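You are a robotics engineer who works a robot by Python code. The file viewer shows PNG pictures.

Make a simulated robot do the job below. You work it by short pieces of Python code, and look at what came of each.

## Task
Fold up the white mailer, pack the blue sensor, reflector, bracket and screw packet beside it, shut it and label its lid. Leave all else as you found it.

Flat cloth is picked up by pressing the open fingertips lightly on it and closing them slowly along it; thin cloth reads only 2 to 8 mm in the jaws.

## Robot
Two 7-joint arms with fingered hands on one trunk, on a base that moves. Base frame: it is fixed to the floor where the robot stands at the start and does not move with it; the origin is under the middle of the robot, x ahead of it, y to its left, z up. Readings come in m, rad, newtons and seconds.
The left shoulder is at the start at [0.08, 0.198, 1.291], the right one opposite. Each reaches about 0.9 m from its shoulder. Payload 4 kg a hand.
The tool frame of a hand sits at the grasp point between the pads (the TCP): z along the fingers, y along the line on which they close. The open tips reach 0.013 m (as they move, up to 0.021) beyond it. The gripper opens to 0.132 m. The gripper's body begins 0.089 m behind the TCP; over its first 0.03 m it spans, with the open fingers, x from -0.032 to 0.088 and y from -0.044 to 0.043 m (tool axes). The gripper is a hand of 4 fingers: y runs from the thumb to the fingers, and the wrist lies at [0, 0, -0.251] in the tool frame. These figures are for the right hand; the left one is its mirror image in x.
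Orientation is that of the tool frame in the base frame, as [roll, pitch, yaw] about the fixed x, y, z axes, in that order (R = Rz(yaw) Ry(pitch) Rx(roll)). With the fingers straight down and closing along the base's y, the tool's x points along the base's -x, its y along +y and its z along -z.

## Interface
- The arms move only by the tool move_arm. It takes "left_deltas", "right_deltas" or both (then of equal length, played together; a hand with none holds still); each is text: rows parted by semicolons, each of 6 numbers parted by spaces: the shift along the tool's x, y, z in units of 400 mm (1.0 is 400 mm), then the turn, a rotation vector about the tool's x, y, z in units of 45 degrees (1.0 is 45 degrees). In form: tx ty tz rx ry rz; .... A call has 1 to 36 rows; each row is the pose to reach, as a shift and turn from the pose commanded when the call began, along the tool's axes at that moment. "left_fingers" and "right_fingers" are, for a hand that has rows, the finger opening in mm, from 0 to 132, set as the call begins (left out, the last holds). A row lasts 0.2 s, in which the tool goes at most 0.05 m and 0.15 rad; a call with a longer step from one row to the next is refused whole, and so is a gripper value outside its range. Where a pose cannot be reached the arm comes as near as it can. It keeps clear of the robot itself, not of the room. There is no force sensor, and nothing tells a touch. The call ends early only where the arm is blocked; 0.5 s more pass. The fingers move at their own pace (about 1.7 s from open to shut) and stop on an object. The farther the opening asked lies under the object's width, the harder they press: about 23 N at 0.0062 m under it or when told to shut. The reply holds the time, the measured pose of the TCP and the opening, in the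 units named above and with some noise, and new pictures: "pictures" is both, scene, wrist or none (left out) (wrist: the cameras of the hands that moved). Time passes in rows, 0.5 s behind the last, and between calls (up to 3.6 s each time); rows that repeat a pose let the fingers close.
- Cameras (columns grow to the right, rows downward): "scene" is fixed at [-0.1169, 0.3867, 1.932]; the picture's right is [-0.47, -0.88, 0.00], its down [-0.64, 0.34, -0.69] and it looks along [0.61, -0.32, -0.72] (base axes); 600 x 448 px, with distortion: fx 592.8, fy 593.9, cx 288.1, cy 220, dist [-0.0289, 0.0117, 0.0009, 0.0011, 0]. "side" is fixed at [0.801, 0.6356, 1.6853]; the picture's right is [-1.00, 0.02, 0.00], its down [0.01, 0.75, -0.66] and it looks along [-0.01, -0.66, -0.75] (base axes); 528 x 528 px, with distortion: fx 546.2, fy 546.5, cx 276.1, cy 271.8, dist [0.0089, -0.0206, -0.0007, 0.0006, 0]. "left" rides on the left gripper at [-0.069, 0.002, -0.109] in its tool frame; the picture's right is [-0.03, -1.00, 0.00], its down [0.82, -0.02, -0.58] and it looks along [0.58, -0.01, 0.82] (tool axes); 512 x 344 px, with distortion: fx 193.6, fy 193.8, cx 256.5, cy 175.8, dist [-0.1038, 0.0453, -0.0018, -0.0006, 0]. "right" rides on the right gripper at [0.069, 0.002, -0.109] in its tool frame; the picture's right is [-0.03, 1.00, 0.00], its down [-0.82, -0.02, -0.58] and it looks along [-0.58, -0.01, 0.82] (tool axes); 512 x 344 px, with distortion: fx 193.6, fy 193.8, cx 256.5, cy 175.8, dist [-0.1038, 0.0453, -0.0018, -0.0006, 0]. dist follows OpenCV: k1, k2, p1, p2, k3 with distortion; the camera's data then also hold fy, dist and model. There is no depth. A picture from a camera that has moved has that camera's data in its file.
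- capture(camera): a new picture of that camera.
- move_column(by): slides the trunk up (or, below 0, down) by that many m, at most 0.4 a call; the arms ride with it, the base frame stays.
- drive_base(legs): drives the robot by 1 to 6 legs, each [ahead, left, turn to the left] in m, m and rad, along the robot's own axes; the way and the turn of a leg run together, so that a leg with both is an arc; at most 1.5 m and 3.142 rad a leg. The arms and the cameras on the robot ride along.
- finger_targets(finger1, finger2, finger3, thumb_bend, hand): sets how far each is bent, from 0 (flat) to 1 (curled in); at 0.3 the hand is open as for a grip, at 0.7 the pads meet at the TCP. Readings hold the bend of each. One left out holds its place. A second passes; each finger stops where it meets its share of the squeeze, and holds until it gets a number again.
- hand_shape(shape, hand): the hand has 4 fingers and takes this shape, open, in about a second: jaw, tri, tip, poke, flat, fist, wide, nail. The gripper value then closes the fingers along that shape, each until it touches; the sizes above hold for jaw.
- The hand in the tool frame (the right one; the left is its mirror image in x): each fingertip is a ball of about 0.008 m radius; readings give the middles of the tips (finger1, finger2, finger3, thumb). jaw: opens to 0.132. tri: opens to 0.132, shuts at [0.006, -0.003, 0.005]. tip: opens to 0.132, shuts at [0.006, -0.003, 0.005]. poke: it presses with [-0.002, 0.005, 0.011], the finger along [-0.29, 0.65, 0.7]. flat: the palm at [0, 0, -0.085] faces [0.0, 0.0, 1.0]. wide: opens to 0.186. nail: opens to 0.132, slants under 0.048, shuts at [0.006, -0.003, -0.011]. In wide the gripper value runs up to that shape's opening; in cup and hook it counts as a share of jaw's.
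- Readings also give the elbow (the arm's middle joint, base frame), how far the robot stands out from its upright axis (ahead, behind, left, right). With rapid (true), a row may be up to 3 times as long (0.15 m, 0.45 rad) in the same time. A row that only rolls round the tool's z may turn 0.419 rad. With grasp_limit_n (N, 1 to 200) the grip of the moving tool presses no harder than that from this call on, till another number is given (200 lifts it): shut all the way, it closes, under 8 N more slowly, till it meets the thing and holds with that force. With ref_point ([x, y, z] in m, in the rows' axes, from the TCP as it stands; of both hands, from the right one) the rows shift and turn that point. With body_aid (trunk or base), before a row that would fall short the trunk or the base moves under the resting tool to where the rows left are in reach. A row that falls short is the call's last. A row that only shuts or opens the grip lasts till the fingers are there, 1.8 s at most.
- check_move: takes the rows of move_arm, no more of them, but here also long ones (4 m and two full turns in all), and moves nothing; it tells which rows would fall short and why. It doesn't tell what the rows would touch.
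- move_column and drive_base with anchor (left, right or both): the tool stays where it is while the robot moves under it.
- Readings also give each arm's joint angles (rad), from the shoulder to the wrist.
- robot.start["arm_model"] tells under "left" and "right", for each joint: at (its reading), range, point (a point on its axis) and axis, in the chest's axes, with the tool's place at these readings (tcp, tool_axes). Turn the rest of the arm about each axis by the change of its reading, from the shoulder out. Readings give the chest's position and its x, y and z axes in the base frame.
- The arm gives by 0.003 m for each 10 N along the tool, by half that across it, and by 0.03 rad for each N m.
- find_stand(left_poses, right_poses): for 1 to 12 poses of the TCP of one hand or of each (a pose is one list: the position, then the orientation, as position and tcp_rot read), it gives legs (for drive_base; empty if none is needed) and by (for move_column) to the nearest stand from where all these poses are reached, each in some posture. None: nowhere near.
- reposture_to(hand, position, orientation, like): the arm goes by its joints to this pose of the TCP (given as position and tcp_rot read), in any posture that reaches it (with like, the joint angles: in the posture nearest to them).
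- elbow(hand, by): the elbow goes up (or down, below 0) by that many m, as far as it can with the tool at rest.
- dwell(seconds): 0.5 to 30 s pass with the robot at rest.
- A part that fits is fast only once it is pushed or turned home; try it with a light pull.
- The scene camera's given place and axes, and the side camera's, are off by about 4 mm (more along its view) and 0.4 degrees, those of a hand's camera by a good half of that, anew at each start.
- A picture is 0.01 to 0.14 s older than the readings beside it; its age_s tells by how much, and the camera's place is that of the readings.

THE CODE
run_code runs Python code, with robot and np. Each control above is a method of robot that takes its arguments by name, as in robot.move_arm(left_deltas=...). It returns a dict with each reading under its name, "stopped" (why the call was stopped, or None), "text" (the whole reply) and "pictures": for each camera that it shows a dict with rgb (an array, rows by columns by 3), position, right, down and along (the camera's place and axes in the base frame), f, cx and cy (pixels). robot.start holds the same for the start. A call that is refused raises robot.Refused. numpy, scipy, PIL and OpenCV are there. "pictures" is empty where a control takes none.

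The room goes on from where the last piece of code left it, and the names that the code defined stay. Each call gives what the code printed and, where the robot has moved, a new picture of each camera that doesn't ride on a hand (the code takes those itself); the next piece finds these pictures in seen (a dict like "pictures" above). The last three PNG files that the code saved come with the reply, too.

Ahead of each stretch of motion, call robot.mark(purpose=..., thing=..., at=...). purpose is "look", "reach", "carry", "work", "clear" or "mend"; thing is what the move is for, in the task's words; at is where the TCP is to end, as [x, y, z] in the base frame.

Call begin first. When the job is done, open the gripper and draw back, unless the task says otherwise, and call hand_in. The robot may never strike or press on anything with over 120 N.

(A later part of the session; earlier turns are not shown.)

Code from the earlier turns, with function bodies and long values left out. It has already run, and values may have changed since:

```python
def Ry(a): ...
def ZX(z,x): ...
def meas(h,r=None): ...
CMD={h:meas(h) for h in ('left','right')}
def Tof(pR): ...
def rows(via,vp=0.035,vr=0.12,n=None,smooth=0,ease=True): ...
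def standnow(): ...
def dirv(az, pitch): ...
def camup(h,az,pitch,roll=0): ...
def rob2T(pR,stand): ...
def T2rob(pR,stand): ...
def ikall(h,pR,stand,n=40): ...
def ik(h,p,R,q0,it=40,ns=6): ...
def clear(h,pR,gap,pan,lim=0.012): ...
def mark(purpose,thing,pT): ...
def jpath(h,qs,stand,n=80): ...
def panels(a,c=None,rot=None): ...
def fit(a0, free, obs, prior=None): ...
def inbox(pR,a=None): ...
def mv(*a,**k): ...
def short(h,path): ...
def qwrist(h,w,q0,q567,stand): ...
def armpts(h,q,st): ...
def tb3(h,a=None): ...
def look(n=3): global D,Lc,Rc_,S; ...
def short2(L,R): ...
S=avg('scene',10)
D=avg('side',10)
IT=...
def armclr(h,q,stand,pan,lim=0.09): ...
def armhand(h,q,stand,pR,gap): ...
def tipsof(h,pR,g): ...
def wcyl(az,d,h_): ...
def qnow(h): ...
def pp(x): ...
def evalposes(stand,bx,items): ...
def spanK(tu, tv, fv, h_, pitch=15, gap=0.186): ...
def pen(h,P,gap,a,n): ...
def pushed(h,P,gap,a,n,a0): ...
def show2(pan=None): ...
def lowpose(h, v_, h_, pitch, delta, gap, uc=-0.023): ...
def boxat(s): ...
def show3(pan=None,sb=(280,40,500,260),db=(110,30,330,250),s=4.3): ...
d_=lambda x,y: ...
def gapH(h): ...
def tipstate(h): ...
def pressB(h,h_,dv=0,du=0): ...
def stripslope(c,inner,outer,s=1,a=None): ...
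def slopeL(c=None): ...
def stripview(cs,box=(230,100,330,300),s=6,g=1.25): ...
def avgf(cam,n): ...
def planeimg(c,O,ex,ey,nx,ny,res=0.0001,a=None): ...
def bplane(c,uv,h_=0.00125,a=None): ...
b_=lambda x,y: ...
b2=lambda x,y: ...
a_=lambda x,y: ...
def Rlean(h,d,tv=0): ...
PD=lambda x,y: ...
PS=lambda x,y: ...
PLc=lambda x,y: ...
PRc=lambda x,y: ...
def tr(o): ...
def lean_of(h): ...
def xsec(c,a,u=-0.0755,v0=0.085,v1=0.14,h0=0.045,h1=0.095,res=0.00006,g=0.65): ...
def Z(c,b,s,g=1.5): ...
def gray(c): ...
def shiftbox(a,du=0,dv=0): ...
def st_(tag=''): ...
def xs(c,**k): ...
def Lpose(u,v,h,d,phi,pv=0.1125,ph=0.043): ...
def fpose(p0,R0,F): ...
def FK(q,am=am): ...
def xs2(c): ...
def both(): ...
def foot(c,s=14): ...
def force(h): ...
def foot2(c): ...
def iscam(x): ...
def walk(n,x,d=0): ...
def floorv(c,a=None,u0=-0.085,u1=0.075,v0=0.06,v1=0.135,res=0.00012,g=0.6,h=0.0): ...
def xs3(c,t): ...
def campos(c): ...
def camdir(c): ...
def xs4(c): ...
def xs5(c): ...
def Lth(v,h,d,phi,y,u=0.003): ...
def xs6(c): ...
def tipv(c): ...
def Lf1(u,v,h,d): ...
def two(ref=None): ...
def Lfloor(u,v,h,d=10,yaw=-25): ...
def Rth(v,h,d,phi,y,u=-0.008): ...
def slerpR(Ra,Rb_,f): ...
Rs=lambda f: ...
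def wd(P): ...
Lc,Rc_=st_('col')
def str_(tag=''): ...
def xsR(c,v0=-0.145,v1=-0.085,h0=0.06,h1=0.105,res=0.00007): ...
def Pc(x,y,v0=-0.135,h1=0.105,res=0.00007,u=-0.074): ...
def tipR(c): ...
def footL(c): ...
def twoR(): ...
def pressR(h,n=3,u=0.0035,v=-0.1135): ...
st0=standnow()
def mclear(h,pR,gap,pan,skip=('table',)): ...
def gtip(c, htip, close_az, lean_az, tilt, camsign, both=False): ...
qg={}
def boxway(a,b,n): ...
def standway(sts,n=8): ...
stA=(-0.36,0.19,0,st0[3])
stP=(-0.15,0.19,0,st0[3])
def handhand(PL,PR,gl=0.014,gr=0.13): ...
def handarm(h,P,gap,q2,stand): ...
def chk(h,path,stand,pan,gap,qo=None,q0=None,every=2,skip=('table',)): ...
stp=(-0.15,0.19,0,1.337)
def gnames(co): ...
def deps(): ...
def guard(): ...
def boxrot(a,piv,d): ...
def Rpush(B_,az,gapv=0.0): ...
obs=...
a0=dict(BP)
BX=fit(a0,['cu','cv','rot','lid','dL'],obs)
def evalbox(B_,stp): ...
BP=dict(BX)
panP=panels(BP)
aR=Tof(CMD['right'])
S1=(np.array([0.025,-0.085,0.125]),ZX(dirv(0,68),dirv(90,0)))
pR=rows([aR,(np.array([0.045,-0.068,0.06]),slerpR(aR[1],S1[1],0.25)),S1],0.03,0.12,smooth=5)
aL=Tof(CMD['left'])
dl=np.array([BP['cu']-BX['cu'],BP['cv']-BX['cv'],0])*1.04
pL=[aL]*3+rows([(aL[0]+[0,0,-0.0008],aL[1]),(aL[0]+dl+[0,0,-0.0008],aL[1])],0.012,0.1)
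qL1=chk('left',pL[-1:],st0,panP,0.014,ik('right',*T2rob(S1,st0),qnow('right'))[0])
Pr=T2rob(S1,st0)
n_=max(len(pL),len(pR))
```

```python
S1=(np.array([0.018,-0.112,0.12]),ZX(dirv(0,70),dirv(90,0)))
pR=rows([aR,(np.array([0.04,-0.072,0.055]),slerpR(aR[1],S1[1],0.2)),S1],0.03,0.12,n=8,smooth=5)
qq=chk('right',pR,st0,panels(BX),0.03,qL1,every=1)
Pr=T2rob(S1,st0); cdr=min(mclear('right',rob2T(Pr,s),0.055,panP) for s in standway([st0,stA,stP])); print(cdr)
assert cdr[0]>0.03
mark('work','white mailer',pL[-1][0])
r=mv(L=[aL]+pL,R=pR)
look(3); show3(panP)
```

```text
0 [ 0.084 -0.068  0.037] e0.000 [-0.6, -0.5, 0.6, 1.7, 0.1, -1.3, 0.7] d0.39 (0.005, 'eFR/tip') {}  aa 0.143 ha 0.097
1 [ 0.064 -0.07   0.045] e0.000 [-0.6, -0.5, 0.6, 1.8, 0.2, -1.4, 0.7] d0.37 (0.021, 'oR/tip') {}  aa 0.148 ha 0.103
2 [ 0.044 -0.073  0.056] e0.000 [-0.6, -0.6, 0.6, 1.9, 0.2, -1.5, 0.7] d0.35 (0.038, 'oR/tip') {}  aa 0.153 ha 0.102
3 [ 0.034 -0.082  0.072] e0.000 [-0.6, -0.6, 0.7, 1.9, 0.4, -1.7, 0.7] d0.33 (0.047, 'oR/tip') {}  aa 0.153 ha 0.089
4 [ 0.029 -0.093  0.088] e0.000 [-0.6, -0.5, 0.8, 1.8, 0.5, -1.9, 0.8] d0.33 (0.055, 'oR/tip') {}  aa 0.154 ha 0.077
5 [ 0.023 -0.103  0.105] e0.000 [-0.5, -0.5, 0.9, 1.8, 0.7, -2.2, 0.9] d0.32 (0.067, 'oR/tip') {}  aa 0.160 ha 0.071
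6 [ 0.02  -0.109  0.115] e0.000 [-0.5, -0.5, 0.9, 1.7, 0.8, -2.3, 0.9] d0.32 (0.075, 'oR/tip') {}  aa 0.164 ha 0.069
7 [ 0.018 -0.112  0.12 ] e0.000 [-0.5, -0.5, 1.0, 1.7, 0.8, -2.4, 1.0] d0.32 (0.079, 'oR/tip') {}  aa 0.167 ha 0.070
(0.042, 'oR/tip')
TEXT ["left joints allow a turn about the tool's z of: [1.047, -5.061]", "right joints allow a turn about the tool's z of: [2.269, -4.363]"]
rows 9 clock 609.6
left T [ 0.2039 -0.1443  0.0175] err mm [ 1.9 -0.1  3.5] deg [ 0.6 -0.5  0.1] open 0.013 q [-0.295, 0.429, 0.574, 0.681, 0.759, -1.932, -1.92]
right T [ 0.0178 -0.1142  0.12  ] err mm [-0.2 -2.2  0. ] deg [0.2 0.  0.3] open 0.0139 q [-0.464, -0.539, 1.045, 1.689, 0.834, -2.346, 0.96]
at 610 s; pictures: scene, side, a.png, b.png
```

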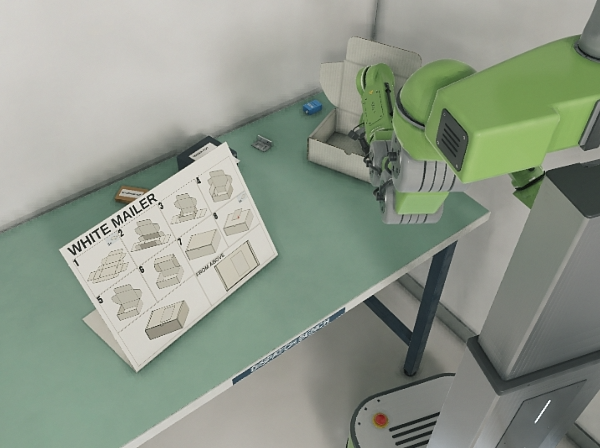

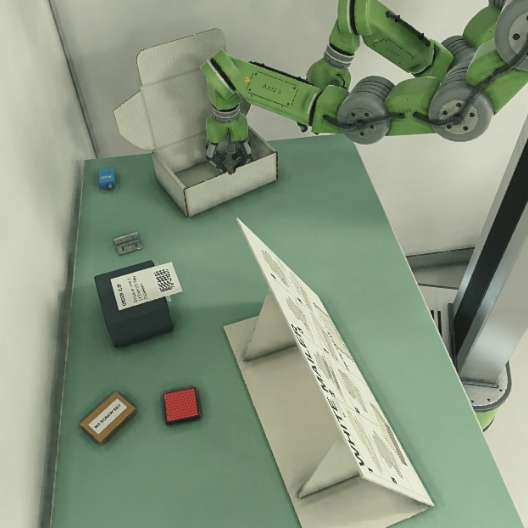

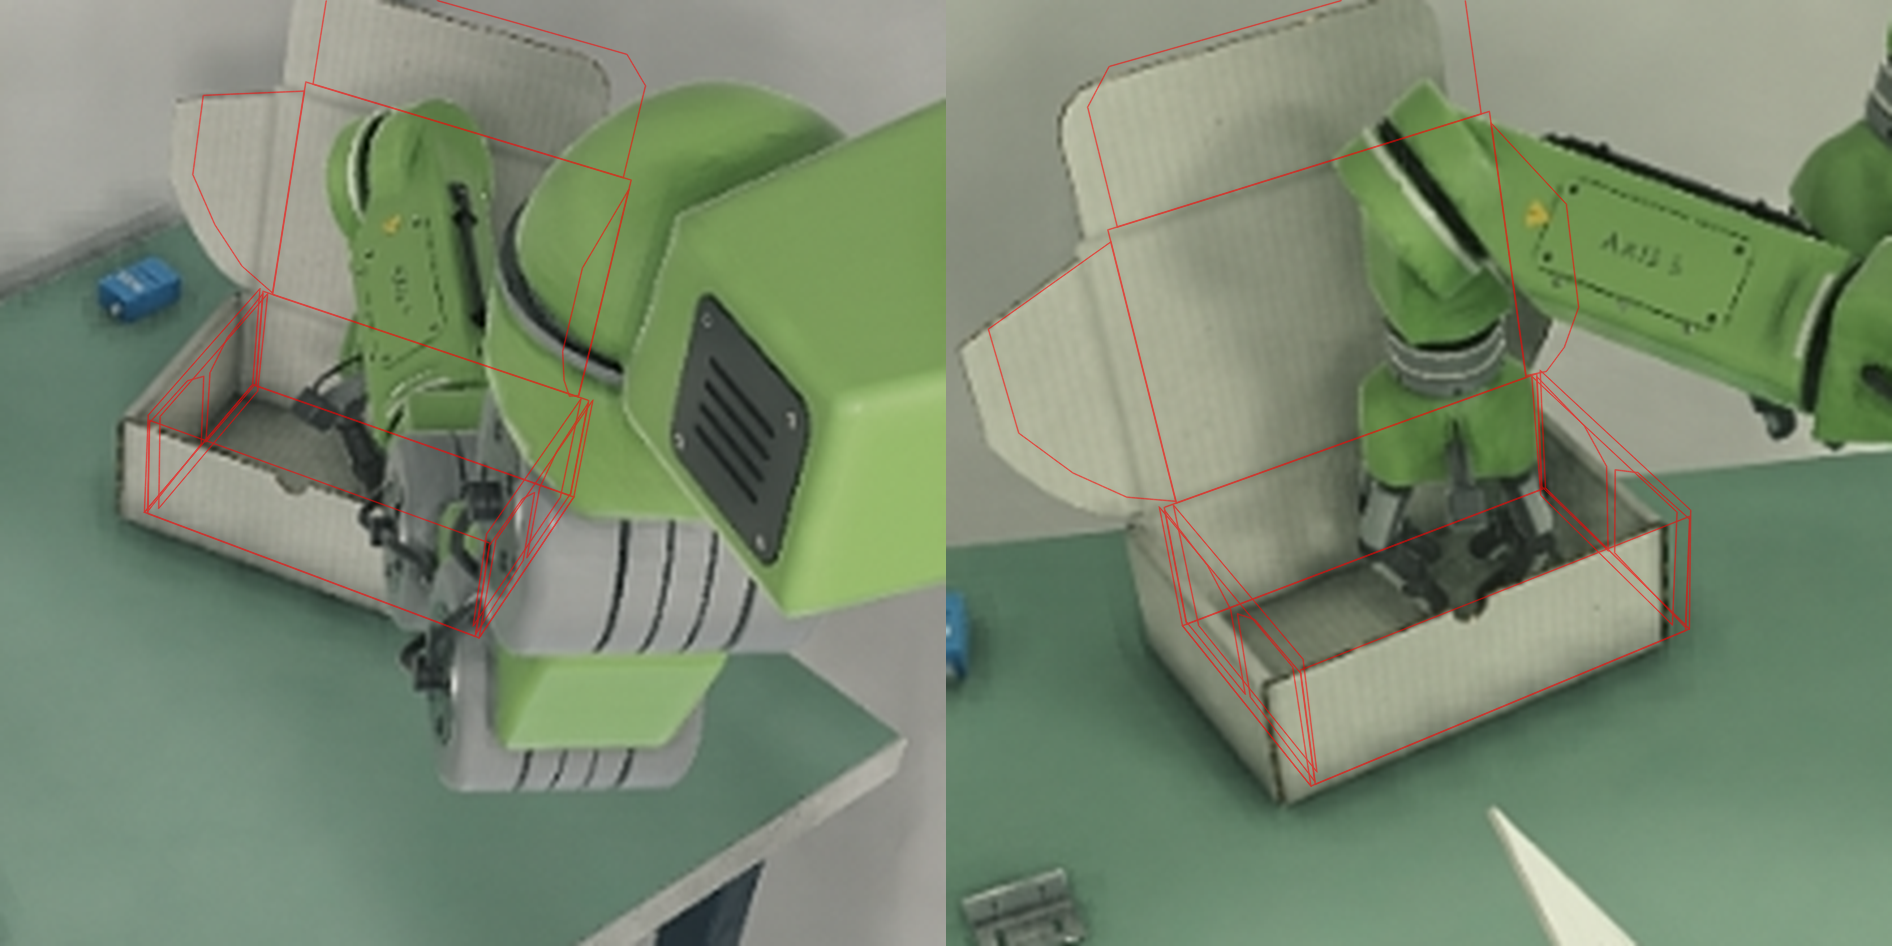

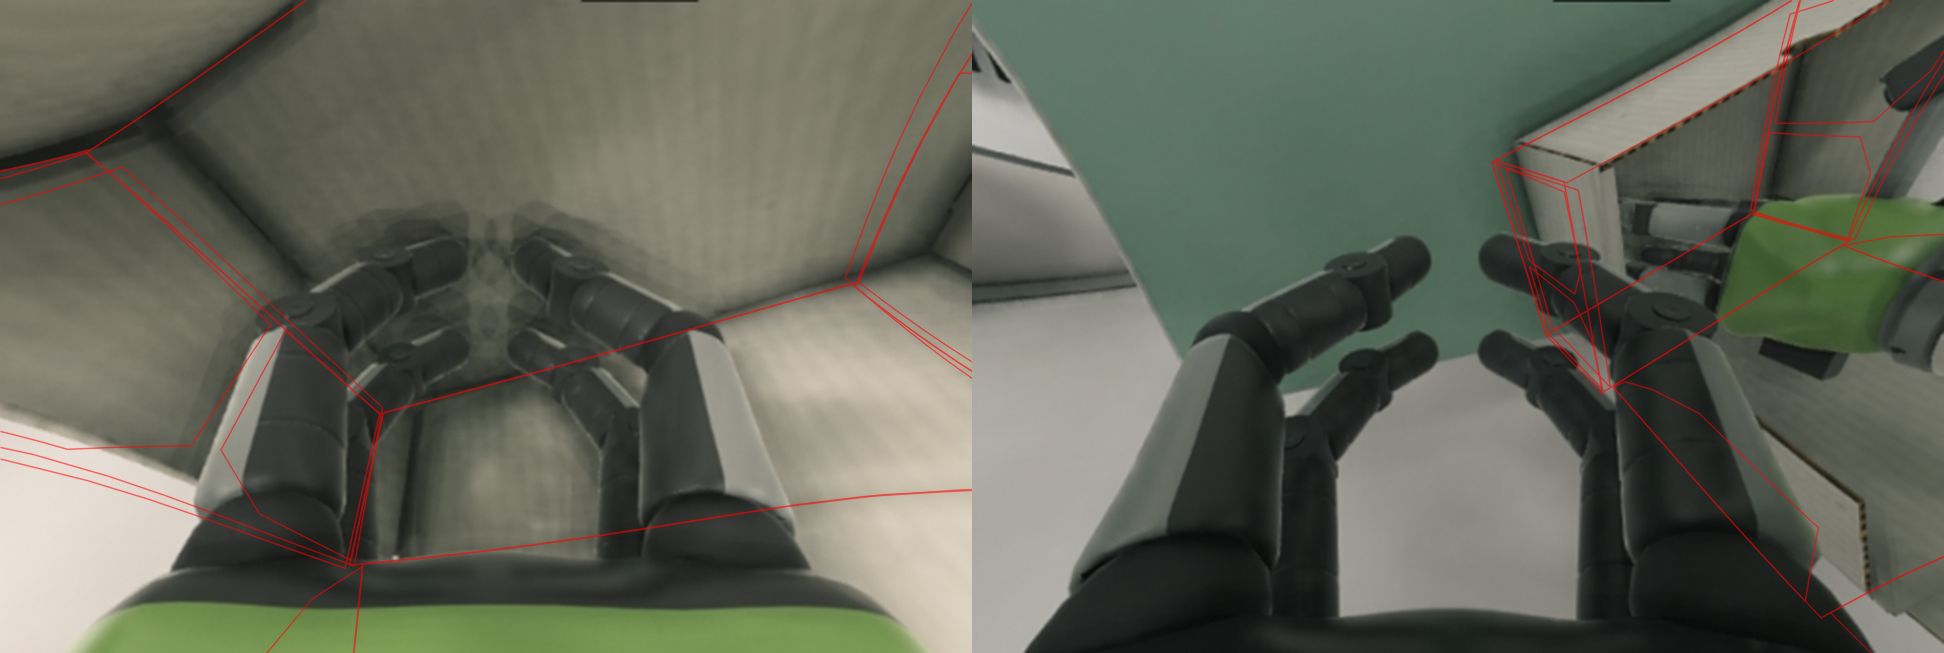

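```python
obs=[(D,PD(1283,804),'base',(-0.0775,0.1175)),(D,PD(1266,682),'F',(-0.156,0.115)),(D,PD(1146,645),'base',(0.0775,0.1175)),(D,PD(1667,641),'base',(-0.0775,-0.1175)),(D,PD(1667,524),'F',(-0.156,-0.115)),
(S,PS(121,518),'base',(-0.0775,0.1175)),(S,PS(120,421),'F',(-0.156,0.115)),(Rc_,PRc(1516,143),'base',(-0.0775,-0.1175)),(Rc_,PRc(1600,166),'F',(-0.156,-0.1175)),
(S,PS(176,101),'dL',(0.274,0.178)),(D,PD(961,350),'dL',(0.274,0.178)),(D,PD(1080,243),'lid',(0.304,0.108)),(Rc_,PRc(1862,502),'dR',(0.274,-0.178))]
BX=fit(BP,['cu','cv','rot','lid','dL','dR'],obs); pn=panels(BX); show3(pn)
print(tb3('left'),clear('left',Tof(meas('left')),0.014,pn,0.02))
for tilt in (12,20,28):
  for side in (0,6,10):
    p_,R_=gtip(IT['sensor']['c'],0.008,1,-90,tilt,-1,tilt<20); c_=np.array([*IT['sensor']['c'],0.008]); Rr=Ry(side); P=(c_+Rr@(p_-c_),Rr@R_)
    q,e=ik('right',*T2rob(P,stp),qg['sensor'],80,30)
    print(tilt,side,np.round(P[1][:,2],2),clear('right',P,0.05,pn,0.03),round(e,4),np.round(q,1),armclr('right',q,stp,pn,0.11))
guard()
```

```text
{'cu': (0.2358, 0.0007), 'cv': (-0.1085, 0.0008), 'rot': (-68.4573, 0.3158), 'lid': (-9.7523, 1.0862), 'dL': (2.4424, 3.62), 'dR': (88.1213, 1.7627)} rms 0.93 max 2.66
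[[-0.0002 -0.0493  0.0096]
 [ 0.0328 -0.063   0.0151]
 [ 0.0448 -0.0374  0.016 ]
 [ 0.0125 -0.0222  0.0084]] ['base/tip 0', 'B/fing 19', 'lid/fing 20', 'iR/fing 16', 'table/tip 4']
12 0 [ 0.   -0.21 -0.98] ['dL/wrist 8', 'table/tip 3'] 0.0 [ 0.2  0.7  0.3  0.7  0.4 -1.9  0.4] {'lid': 0.084, 'tuck': 0.084, 'dL': 0.074, 'bwall': 0.094}
12 6 [-0.1  -0.21 -0.97] ['dL/palm 25', 'table/tip -1', 'bwall/wrist 20'] 0.0 [ 0.2  0.9  0.1  0.5  0.4 -1.9  0.4] {'lid': 0.094, 'tuck': 0.09, 'dL': 0.081, 'bwall': 0.068}
12 10 [-0.17 -0.21 -0.96] ['table/tip -3', 'bwall/wrist 2'] 0.0051 [ 0.2  1.  -0.1  0.6  0.4 -2.   0.4] {'lid': 0.097, 'tuck': 0.092, 'dL': 0.085, 'bwall': 0.062}
20 0 [ 0.01 -0.34 -0.94] ['dL/wrist 10', 'table/tip 2'] 0.0 [ 0.1  0.7  0.3  0.7  0.3 -1.9  0.4] {'lid': 0.095, 'tuck': 0.097, 'dL': 0.078, 'bwall': 0.095}
20 6 [-0.09 -0.34 -0.94] ['dL/palm 25', 'table/tip -1', 'bwall/wrist 22'] 0.0 [ 0.1  0.9  0.1  0.5  0.2 -1.9  0.4] {'lid': 0.103, 'tuck': 0.102, 'dL': 0.083, 'bwall': 0.07}
20 10 [-0.16 -0.34 -0.93] ['table/tip -3', 'bwall/wrist 5'] 0.003 [ 0.1  1.2 -0.2  0.4  0.2 -1.8  0.4] {'tuck': 0.106, 'dL': 0.092, 'bwall': 0.057}
28 0 [ 0.01 -0.47 -0.88] ['dL/palm 12', 'table/tip 3'] 0.0 [ 0.1  0.7  0.2  0.7  0.1 -1.9  0.5] {'dL': 0.094, 'bwall': 0.097}
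28 6 [-0.08 -0.47 -0.88] ['dL/palm 25', 'table/tip -1', 'bwall/wrist 25'] 0.0 [ 0.1  0.9  0.1  0.5  0.1 -1.9  0.5] {'dL': 0.098, 'bwall': 0.073}
28 10 [-0.15 -0.47 -0.87] ['table/tip -3', 'bwall/wrist 8'] 0.0025 [ 0.1  1.1 -0.2  0.4  0.1 -1.8  0.5] {'dL': 0.103, 'bwall': 0.06}
at 610 s; pictures: a.png, b.png
```

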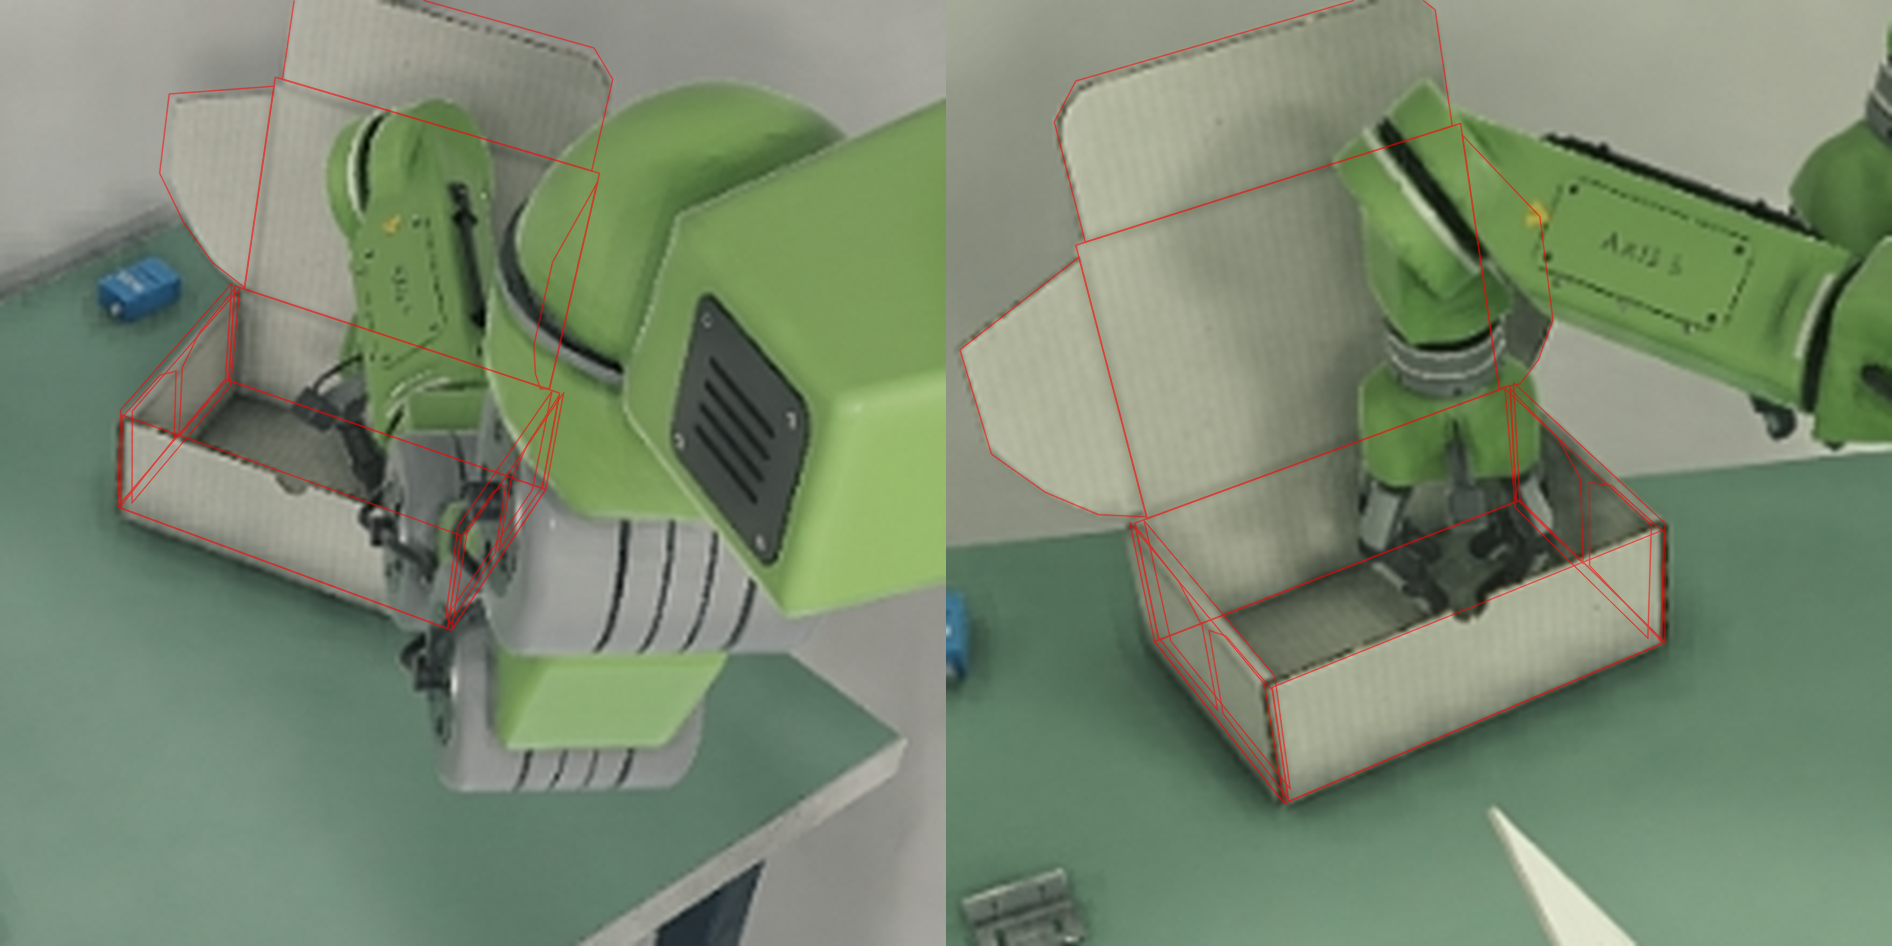

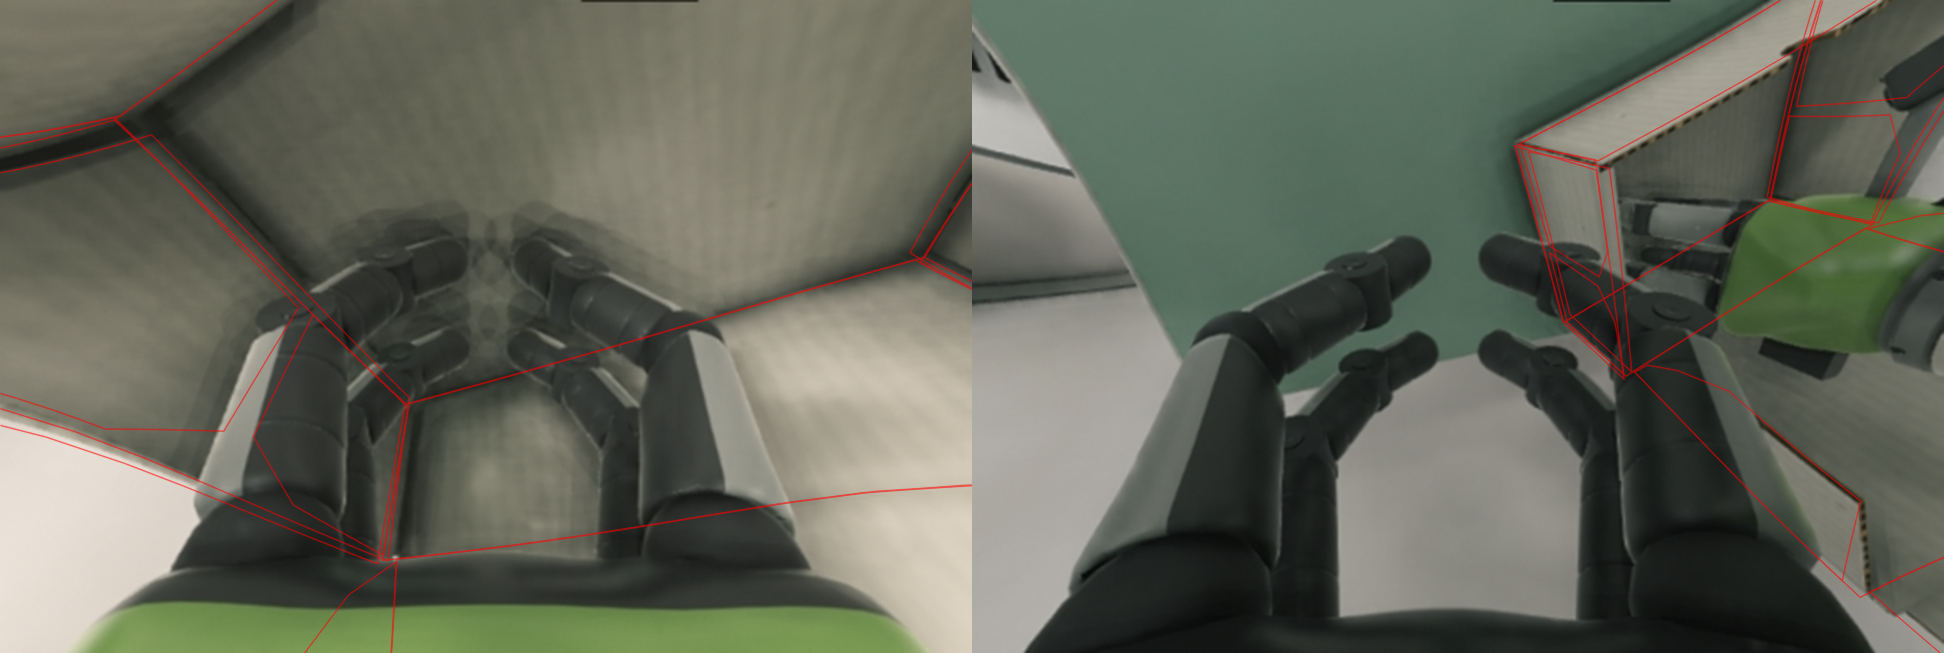

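```python
panB=panels(BX); aL=Tof(CMD['left']); qL0=qnow('left')
Pa=(np.array([0.205,-0.125,0.075]),aL[1]); Pb=(np.array([0.20,-0.085,0.15]),aL[1])
qa,_=ik('left',*T2rob(Pb,st0),qL0); print(np.round(qa,2))
sh=armpts('left',qL0,st0)[1]
def Lvia(azw,rw,hw,azh,pit,xaz,q0,stand=st0):
    sh=armpts('left',q0,stand)[1]; w=np.array([sh[0],sh[1],0])+dirv(azw,0)*rw+[0,0,hw]; z=dirv(azh,pit); R_=ZX(z,dirv(xaz,0)); P=(w+z*0.251,R_)
    q,e=ik('left',*T2rob(P,stand),q0,150,30); print(np.round(P[0],3),round(e,4),np.round(q,2)); return q
qb=Lvia(-15,0.43,0.45,-20,58,-100,qa); qc=Lvia(22,0.37,0.48,10,27,-80,qb); qd=Lvia(52,0.36,0.44,30,25,-60,qc); qe=Lvia(72,0.36,0.36,35,28,-55,qd)
pj=jpath('left',[qa,qb,qc,qd,qe],st0,60)
pL=rows([aL,Pa]+pj,0.045,0.135,smooth=4); print(len(pL))
qLe=chk('left',pL,st0,panB,0.014,qnow('right'),every=1); print(short('left',pL))
Pl=T2rob(pL[-1],st0); print([ (mclear('left',rob2T(Pl,s),0.014,panB),armclr('left',qLe,s,panB,0.12)) for s in standway([st0,stA,stP],4)],rob2T(Pl,stP)[0]); guard()
```

```text
[-0.2   0.24  1.02  0.74  1.12 -2.46 -1.64]
[0.315 0.068 0.237] 0.0 [ 0.09  0.15  0.86  1.33  0.86 -2.25 -2.25]
[0.338 0.402 0.366] 0.0 [ 0.74  0.2   0.65  1.76  0.76 -1.84 -2.67]
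[0.194 0.622 0.334] 0.0 [ 1.26  0.2   0.42  1.93  0.89 -1.76 -2.81]
[0.068 0.694 0.242] 0.0143 [ 1.6   0.26  0.04  2.12  1.09 -1.77 -2.98]
28
0 [ 0.203 -0.138  0.035] e0.000 [-0.3, 0.4, 0.6, 0.7, 0.8, -2.0, -1.9] d0.57 (0.019, 'iR/fing') {}  aa 0.171 ha 0.205
1 [ 0.205 -0.123  0.077] e0.000 [-0.3, 0.4, 0.7, 0.8, 0.9, -2.2, -1.8] d0.55 (0.036, 'dR/fing') {}  aa 0.175 ha 0.206
2 [ 0.202 -0.103  0.116] e0.000 [-0.2, 0.3, 0.8, 0.8, 1.0, -2.3, -1.7] d0.53 (0.042, 'F/tip') {}  aa 0.184 ha 0.207
3 [ 0.207 -0.08   0.152] e0.000 [-0.2, 0.2, 1.0, 0.8, 1.1, -2.5, -1.7] d0.51 (0.06, 'F/tip') {}  aa 0.197 ha 0.209
4 [ 0.233 -0.056  0.168] e0.000 [-0.1, 0.2, 1.0, 0.9, 1.0, -2.4, -1.8] d0.49 (0.071, 'F/tip') {}  aa 0.212 ha 0.226
5 [ 0.259 -0.026  0.186] e0.000 [-0.1, 0.2, 0.9, 1.1, 1.0, -2.4, -2.0] d0.47 (0.087, 'F/tip') {}  aa 0.229 ha 0.248
6 [0.282 0.007 0.205] e0.000 [-0.0, 0.2, 0.9, 1.2, 0.9, -2.3, -2.1] d0.46 (0.109, 'F/tip') {}  aa 0.247 ha 0.270
7 [0.302 0.042 0.224] e0.000 [0.0, 0.2, 0.9, 1.3, 0.9, -2.3, -2.2] d0.44 (0.129, 'F/tip') {}  aa 0.267 ha 0.292
8 [0.32  0.078 0.242] e0.000 [0.1, 0.1, 0.9, 1.3, 0.8, -2.2, -2.3] d0.43 (0.137, 'board/cam') {}  aa 0.286 ha 0.314
9 [0.334 0.115 0.26 ] e0.000 [0.2, 0.1, 0.8, 1.4, 0.8, -2.2, -2.3] d0.42 (0.116, 'board/cam') {}  aa 0.304 ha 0.336
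10 [0.346 0.154 0.278] e0.000 [0.3, 0.2, 0.8, 1.5, 0.8, -2.1, -2.4] d0.41 (0.102, 'board/cam') {}  aa 0.322 ha 0.358
11 [0.354 0.194 0.296] e0.000 [0.3, 0.2, 0.8, 1.5, 0.8, -2.1, -2.5] d0.40 (0.096, 'board/fing') {}  aa 0.338 ha 0.379
12 [0.359 0.235 0.313] e0.000 [0.4, 0.2, 0.8, 1.6, 0.8, -2.0, -2.5] d0.39 (0.078, 'board/fing') {}  aa 0.351 ha 0.400
13 [0.36  0.276 0.328] e0.000 [0.5, 0.2, 0.7, 1.6, 0.8, -2.0, -2.6] d0.39 (0.073, 'board/fing') {}  aa 0.355 ha 0.420
14 [0.356 0.318 0.343] e0.000 [0.6, 0.2, 0.7, 1.7, 0.8, -1.9, -2.6] d0.38 (0.08, 'board/fing') {}  aa 0.357 ha 0.440
15 [0.349 0.36  0.356] e0.000 [0.7, 0.2, 0.7, 1.7, 0.8, -1.9, -2.6] d0.37 (0.087, 'board/fing') {}  aa 0.360 ha 0.460
16 [0.338 0.401 0.366] e0.000 [0.7, 0.2, 0.7, 1.7, 0.8, -1.8, -2.7] d0.37 (0.092, 'board/fing') {}  aa 0.363 ha 0.478
17 [0.323 0.442 0.372] e0.000 [0.8, 0.2, 0.6, 1.8, 0.8, -1.8, -2.7] d0.37 (0.092, 'board/fing') {}  aa 0.365 ha 0.497
18 [0.304 0.482 0.374] e0.000 [0.9, 0.2, 0.6, 1.8, 0.8, -1.8, -2.7] d0.36 (0.089, 'board/fing') {}  aa 0.368 ha 0.515
19 [0.282 0.52  0.372] e0.000 [1.0, 0.2, 0.6, 1.8, 0.8, -1.8, -2.7] d0.36 (0.082, 'board/fing') {}  aa 0.370 ha 0.532
20 [0.256 0.556 0.364] e0.000 [1.1, 0.2, 0.5, 1.9, 0.8, -1.8, -2.8] d0.36 (0.074, 'board/fing') {}  aa 0.372 ha 0.549
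21 [0.228 0.588 0.353] e0.000 [1.2, 0.2, 0.5, 1.9, 0.8, -1.8, -2.8] d0.36 (0.062, 'board/fing') {}  aa 0.374 ha 0.565
22 [0.199 0.617 0.337] e0.000 [1.2, 0.2, 0.5, 1.9, 0.9, -1.8, -2.8] d0.36 (0.049, 'board/dist') {}  aa 0.375 ha 0.581
23 [0.167 0.642 0.318] e0.000 [1.3, 0.2, 0.4, 1.9, 0.9, -1.8, -2.8] d0.36 (0.036, 'board/tip') {}  aa 0.376 ha 0.595
24 [0.134 0.663 0.297] e0.000 [1.4, 0.2, 0.3, 2.0, 1.0, -1.8, -2.9] d0.37 (0.043, 'board/tip') {}  aa 0.378 ha 0.609
25 [0.1   0.679 0.275] e0.000 [1.5, 0.2, 0.2, 2.0, 1.0, -1.8, -2.9] d0.37 (0.059, 'board/tip') {}  aa 0.381 ha 0.621
26 [0.078 0.686 0.261] e0.000 [1.6, 0.2, 0.1, 2.1, 1.1, -1.8, -3.0] d0.37 (0.07, 'board/tip') {}  aa 0.384 ha 0.628
27 [0.067 0.689 0.254] e0.000 [1.6, 0.3, 0.0, 2.1, 1.1, -1.8, -3.0] d0.37 (0.075, 'board/tip') {}  aa 0.387 ha 0.631
every row is in reach
[((0.075, 'board/tip'), {}), ((0.14, 'board/tip'), {}), ((0.232, 'tfront/fing'), {}), ((0.246, 'tfront/tip'), {}), ((0.246, 'tfront/tip'), {}), ((0.233, 'tfront/fing'), {}), ((0.232, 'tfront/fing'), {}), ((0.185, 'board/palm'), {})] [0.0397 0.926  0.2542]
at 610 s; pictures: scene, side
```

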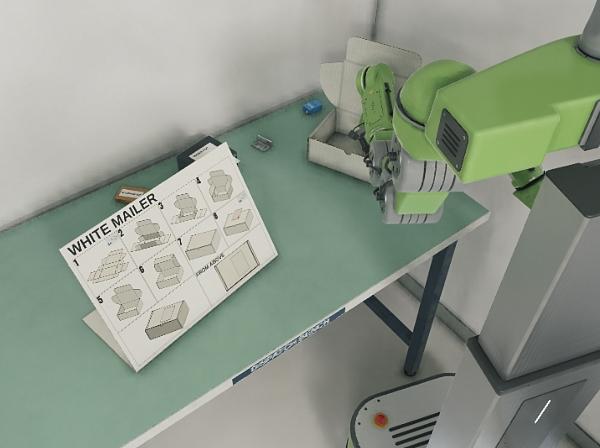

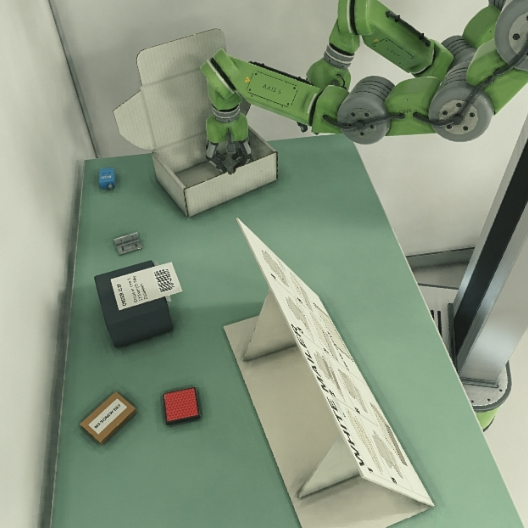

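```python
def Lvia2(azw,rw,hw,azh,pit,roll,q0,stand=st0):
    sh=armpts('left',q0,stand)[1]; w=np.array([sh[0],sh[1],0])+dirv(azw,0)*rw+[0,0,hw]; R_=camup('left',azh,pit,roll); P=(w+R_[:,2]*0.251,R_)
    q,e=ik('left',*T2rob(P,stand),q0,150,30); print(np.round(P[0],3),round(e,4),np.round(q,2)); return q
qb=Lvia2(-15,0.43,0.45,-22,55,-60,qa); qc=Lvia2(14,0.37,0.48,6,28,-50,qb); qd=Lvia2(44,0.36,0.48,34,22,-45,qc)
pj=jpath('left',[qa,qb,qc,qd],st0,60)
pL=rows([aL,Pa]+pj,0.045,0.135,smooth=4); print(len(pL))
qLe=chk('left',pL,st0,panB,0.014,qnow('right'),every=2); print(short('left',pL))
Pl=T2rob(pL[-1],st0); print([ (mclear('left',rob2T(Pl,s),0.014,panB),armclr('left',qLe,s,panB,0.12)) for s in standway([st0,stA,stP],4)],rob2T(Pl,stP)[0]); guard()
```

```text
[0.324 0.059 0.244] 0.0 [ 0.09  0.45  0.29  1.74  0.96 -2.38 -2.85]
[0.354 0.337 0.362] 0.0481 [ 0.6   0.84 -0.39  2.44  0.99 -2.34 -2.98]
[0.227 0.605 0.386] 0.075 [ 1.12  0.88 -0.39  2.53  1.1  -2.44 -2.98]
27
0 [ 0.203 -0.138  0.035] e0.000 [-0.3, 0.4, 0.6, 0.7, 0.8, -2.0, -1.9] d0.57 (0.019, 'iR/fing') {}  aa 0.171 ha 0.204
2 [ 0.202 -0.104  0.114] e0.000 [-0.2, 0.3, 0.8, 0.8, 1.0, -2.3, -1.7] d0.53 (0.041, 'F/tip') {}  aa 0.184 ha 0.207
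4 [ 0.22  -0.075  0.157] e0.000 [-0.2, 0.3, 0.9, 0.9, 1.1, -2.4, -1.8] d0.51 (0.063, 'F/tip') {}  aa 0.203 ha 0.218
6 [ 0.25  -0.054  0.171] e0.000 [-0.1, 0.3, 0.9, 1.0, 1.0, -2.4, -2.1] d0.49 (0.074, 'F/tip') {}  aa 0.218 ha 0.240
8 [ 0.278 -0.025  0.19 ] e0.000 [-0.1, 0.3, 0.8, 1.2, 1.0, -2.3, -2.5] d0.48 (0.092, 'F/tip') {}  aa 0.237 ha 0.261
10 [0.307 0.02  0.219] e0.000 [0.0, 0.3, 0.7, 1.4, 0.9, -2.3, -2.8] d0.45 (0.118, 'F/tip') {}  aa 0.261 ha 0.288
12 [0.333 0.088 0.263] e0.000 [0.1, 0.4, 0.3, 1.8, 0.9, -2.3, -2.9] d0.42 (0.166, 'board/palm') {}  aa 0.296 ha 0.323
14 [0.345 0.161 0.309] e0.001 [0.3, 0.7, -0.2, 2.2, 1.0, -2.4, -3.0] d0.39 (0.122, 'board/fing') {}  aa 0.325 ha 0.358
16 [0.343 0.236 0.352] e0.005 [0.4, 0.6, -0.0, 2.2, 1.0, -2.4, -3.0] d0.37 (0.097, 'board/fing') {}  aa 0.349 ha 0.394
18 [0.328 0.312 0.39 ] e0.000 [0.6, 0.7, -0.1, 2.3, 1.0, -2.3, -3.0] d0.35 (0.108, 'board/fing') {}  aa 0.364 ha 0.429
20 [0.301 0.39  0.416] e0.000 [0.7, 0.6, 0.0, 2.3, 1.0, -2.4, -3.0] d0.33 (0.128, 'board/fing') {}  aa 0.375 ha 0.464
22 [0.263 0.467 0.43 ] e0.000 [0.9, 0.6, 0.0, 2.3, 1.0, -2.4, -3.0] d0.32 (0.137, 'board/fing') {}  aa 0.384 ha 0.497
24 [0.214 0.538 0.436] e0.000 [1.0, 0.7, 0.0, 2.3, 1.1, -2.4, -3.0] d0.32 (0.143, 'board/tip') {}  aa 0.391 ha 0.529
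26 [0.189 0.568 0.437] e0.000 [1.1, 0.7, -0.0, 2.4, 1.1, -2.4, -3.0] d0.32 (0.145, 'board/tip') {}  aa 0.392 ha 0.543
every row is in reach
[((0.145, 'board/tip'), {}), ((0.155, 'board/tip'), {}), ((0.189, 'board/tip'), {}), ((0.263, 'board/tip'), {}), ((0.263, 'board/tip'), {}), ((0.225, 'board/tip'), {}), ((0.194, 'board/fing'), {}), ((0.176, 'board/fing'), {})] [0.1965 0.8554 0.4374]
at 610 s; pictures: scene, side
```

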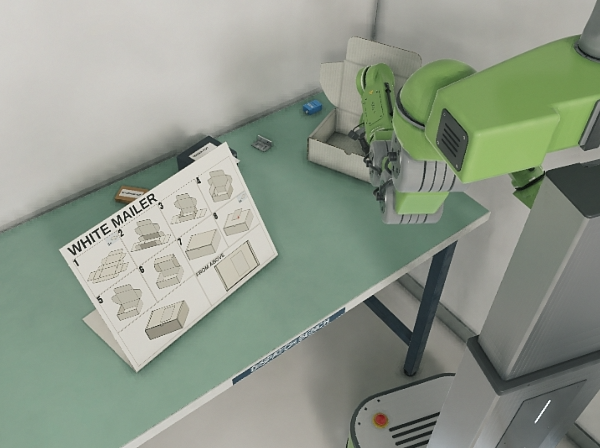

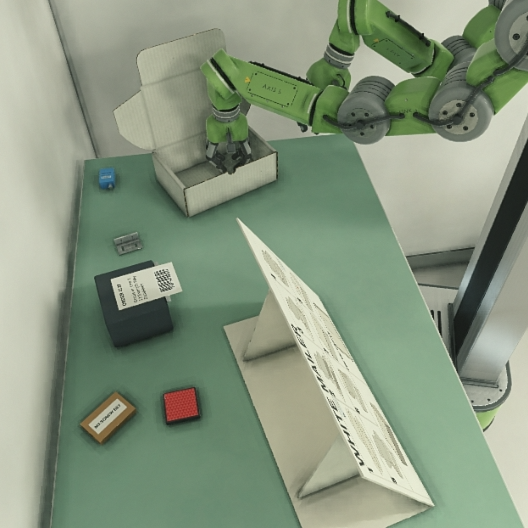

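```python
def wq(h,azw,rw,hw,q0,q567,stand):
    sh=armpts(h,q0,stand)[1]; w=np.array([sh[0],sh[1],0])+dirv(azw,0)*rw+[0,0,hw]; return qwrist(h,w,q0,q567,stand)
qb=wq('left',-15,0.43,0.45,qa,(0.8,-2.2,-1.6),st0); qc=wq('left',14,0.37,0.48,qb,(0.55,-1.75,-1.55),st0); qd=wq('left',44,0.36,0.48,qc,(0.5,-1.65,-1.5),st0)
pj=jpath('left',[qa,qb,qc,qd],st0,60)
pL=rows([aL,Pa]+pj,0.046,0.135,smooth=4); print(len(pL))
qLe=chk('left',pL,st0,panB,0.014,qnow('right'),every=2); print(short('left',pL))
Pl=T2rob(pL[-1],st0); print([ (mclear('left',rob2T(Pl,s),0.014,panB),armclr('left',qLe,s,panB,0.12)) for s in standway([st0,stA,stP],4)],rob2T(Pl,stP)[0]); guard()
```

```text
25
0 [ 0.203 -0.137  0.035] e0.000 [-0.3, 0.4, 0.6, 0.7, 0.8, -2.0, -1.9] d0.57 (0.019, 'iR/fing') {}  aa 0.171 ha 0.205
2 [ 0.202 -0.102  0.118] e0.000 [-0.2, 0.3, 0.8, 0.8, 1.0, -2.4, -1.7] d0.53 (0.042, 'F/tip') {}  aa 0.185 ha 0.207
4 [ 0.238 -0.057  0.168] e0.000 [-0.1, 0.2, 1.0, 0.9, 1.0, -2.4, -1.6] d0.49 (0.071, 'F/tip') {}  aa 0.213 ha 0.232
6 [ 0.284 -0.006  0.2  ] e0.000 [-0.0, 0.2, 0.9, 1.1, 0.9, -2.3, -1.6] d0.47 (0.1, 'F/tip') {}  aa 0.243 ha 0.267
8 [0.32  0.055 0.235] e0.000 [0.1, 0.1, 0.9, 1.3, 0.8, -2.2, -1.6] d0.44 (0.141, 'oL/tip') {}  aa 0.273 ha 0.301
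10 [0.347 0.124 0.272] e0.000 [0.2, 0.1, 0.9, 1.4, 0.7, -2.1, -1.6] d0.41 (0.106, 'board/cam') {}  aa 0.304 ha 0.334
12 [0.363 0.203 0.309] e0.000 [0.3, 0.1, 0.9, 1.5, 0.6, -1.9, -1.6] d0.39 (0.071, 'board/cam') {}  aa 0.334 ha 0.371
14 [0.366 0.286 0.344] e0.000 [0.5, 0.1, 0.8, 1.6, 0.6, -1.8, -1.6] d0.38 (0.069, 'board/cam') {}  aa 0.354 ha 0.407
16 [0.353 0.371 0.372] e0.000 [0.6, 0.1, 0.8, 1.6, 0.5, -1.7, -1.6] d0.37 (0.082, 'board/cam') {}  aa 0.357 ha 0.443
18 [0.325 0.455 0.389] e0.000 [0.8, 0.1, 0.8, 1.7, 0.5, -1.7, -1.5] d0.36 (0.093, 'board/cam') {}  aa 0.359 ha 0.479
20 [0.284 0.535 0.395] e0.000 [0.9, 0.1, 0.8, 1.7, 0.5, -1.6, -1.5] d0.36 (0.104, 'board/cam') {}  aa 0.362 ha 0.514
22 [0.231 0.608 0.395] e0.000 [1.1, 0.1, 0.8, 1.7, 0.5, -1.6, -1.5] d0.36 (0.104, 'board/fing') {}  aa 0.364 ha 0.548
24 [0.204 0.638 0.394] e0.000 [1.1, 0.1, 0.8, 1.7, 0.5, -1.6, -1.5] d0.36 (0.101, 'board/tip') {}  aa 0.365 ha 0.562
every row is in reach
[((0.101, 'board/tip'), {}), ((0.108, 'board/tip'), {}), ((0.17, 'board/fing'), {}), ((0.261, 'board/fing'), {}), ((0.261, 'board/fing'), {}), ((0.215, 'board/fing'), {}), ((0.179, 'board/palm'), {}), ((0.146, 'board/cam'), {})] [0.1862 0.9258 0.3935]
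at 610 s; pictures: scene, side
```

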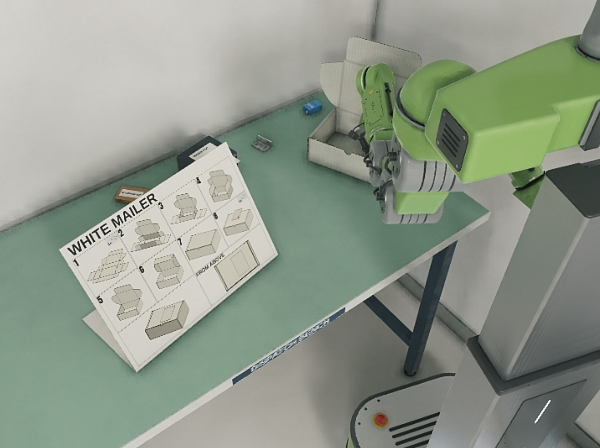

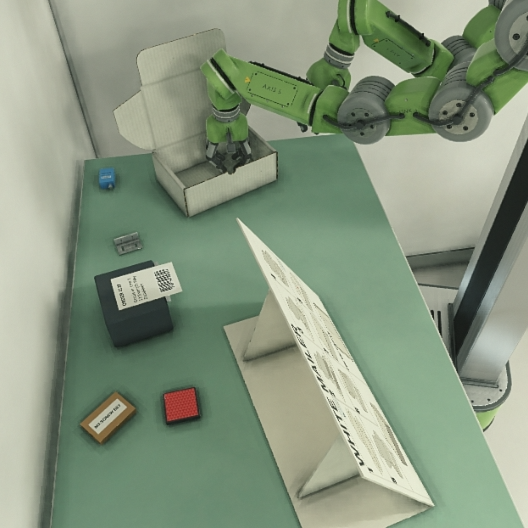

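```python
mark('clear','white mailer',pL[-1][0])
r=mv(L=pL)
look(3); show3(panB)
print(np.round(standnow(),3))
```

```text
TEXT ["left joints allow a turn about the tool's z of: [1.396, -4.538]"]
rows 25 clock 615.2
left T [0.2038 0.6367 0.3974] err mm [-0.5 -1.2  3.9] deg [ 0.4  0.2 -0.2] open 0.013 q [1.124, -0.077, 1.108, 1.485, 0.457, -1.539, -1.552]
[ -0.367   0.069 -20.441   1.334]
at 615 s; pictures: scene, side, a.png, b.png
```

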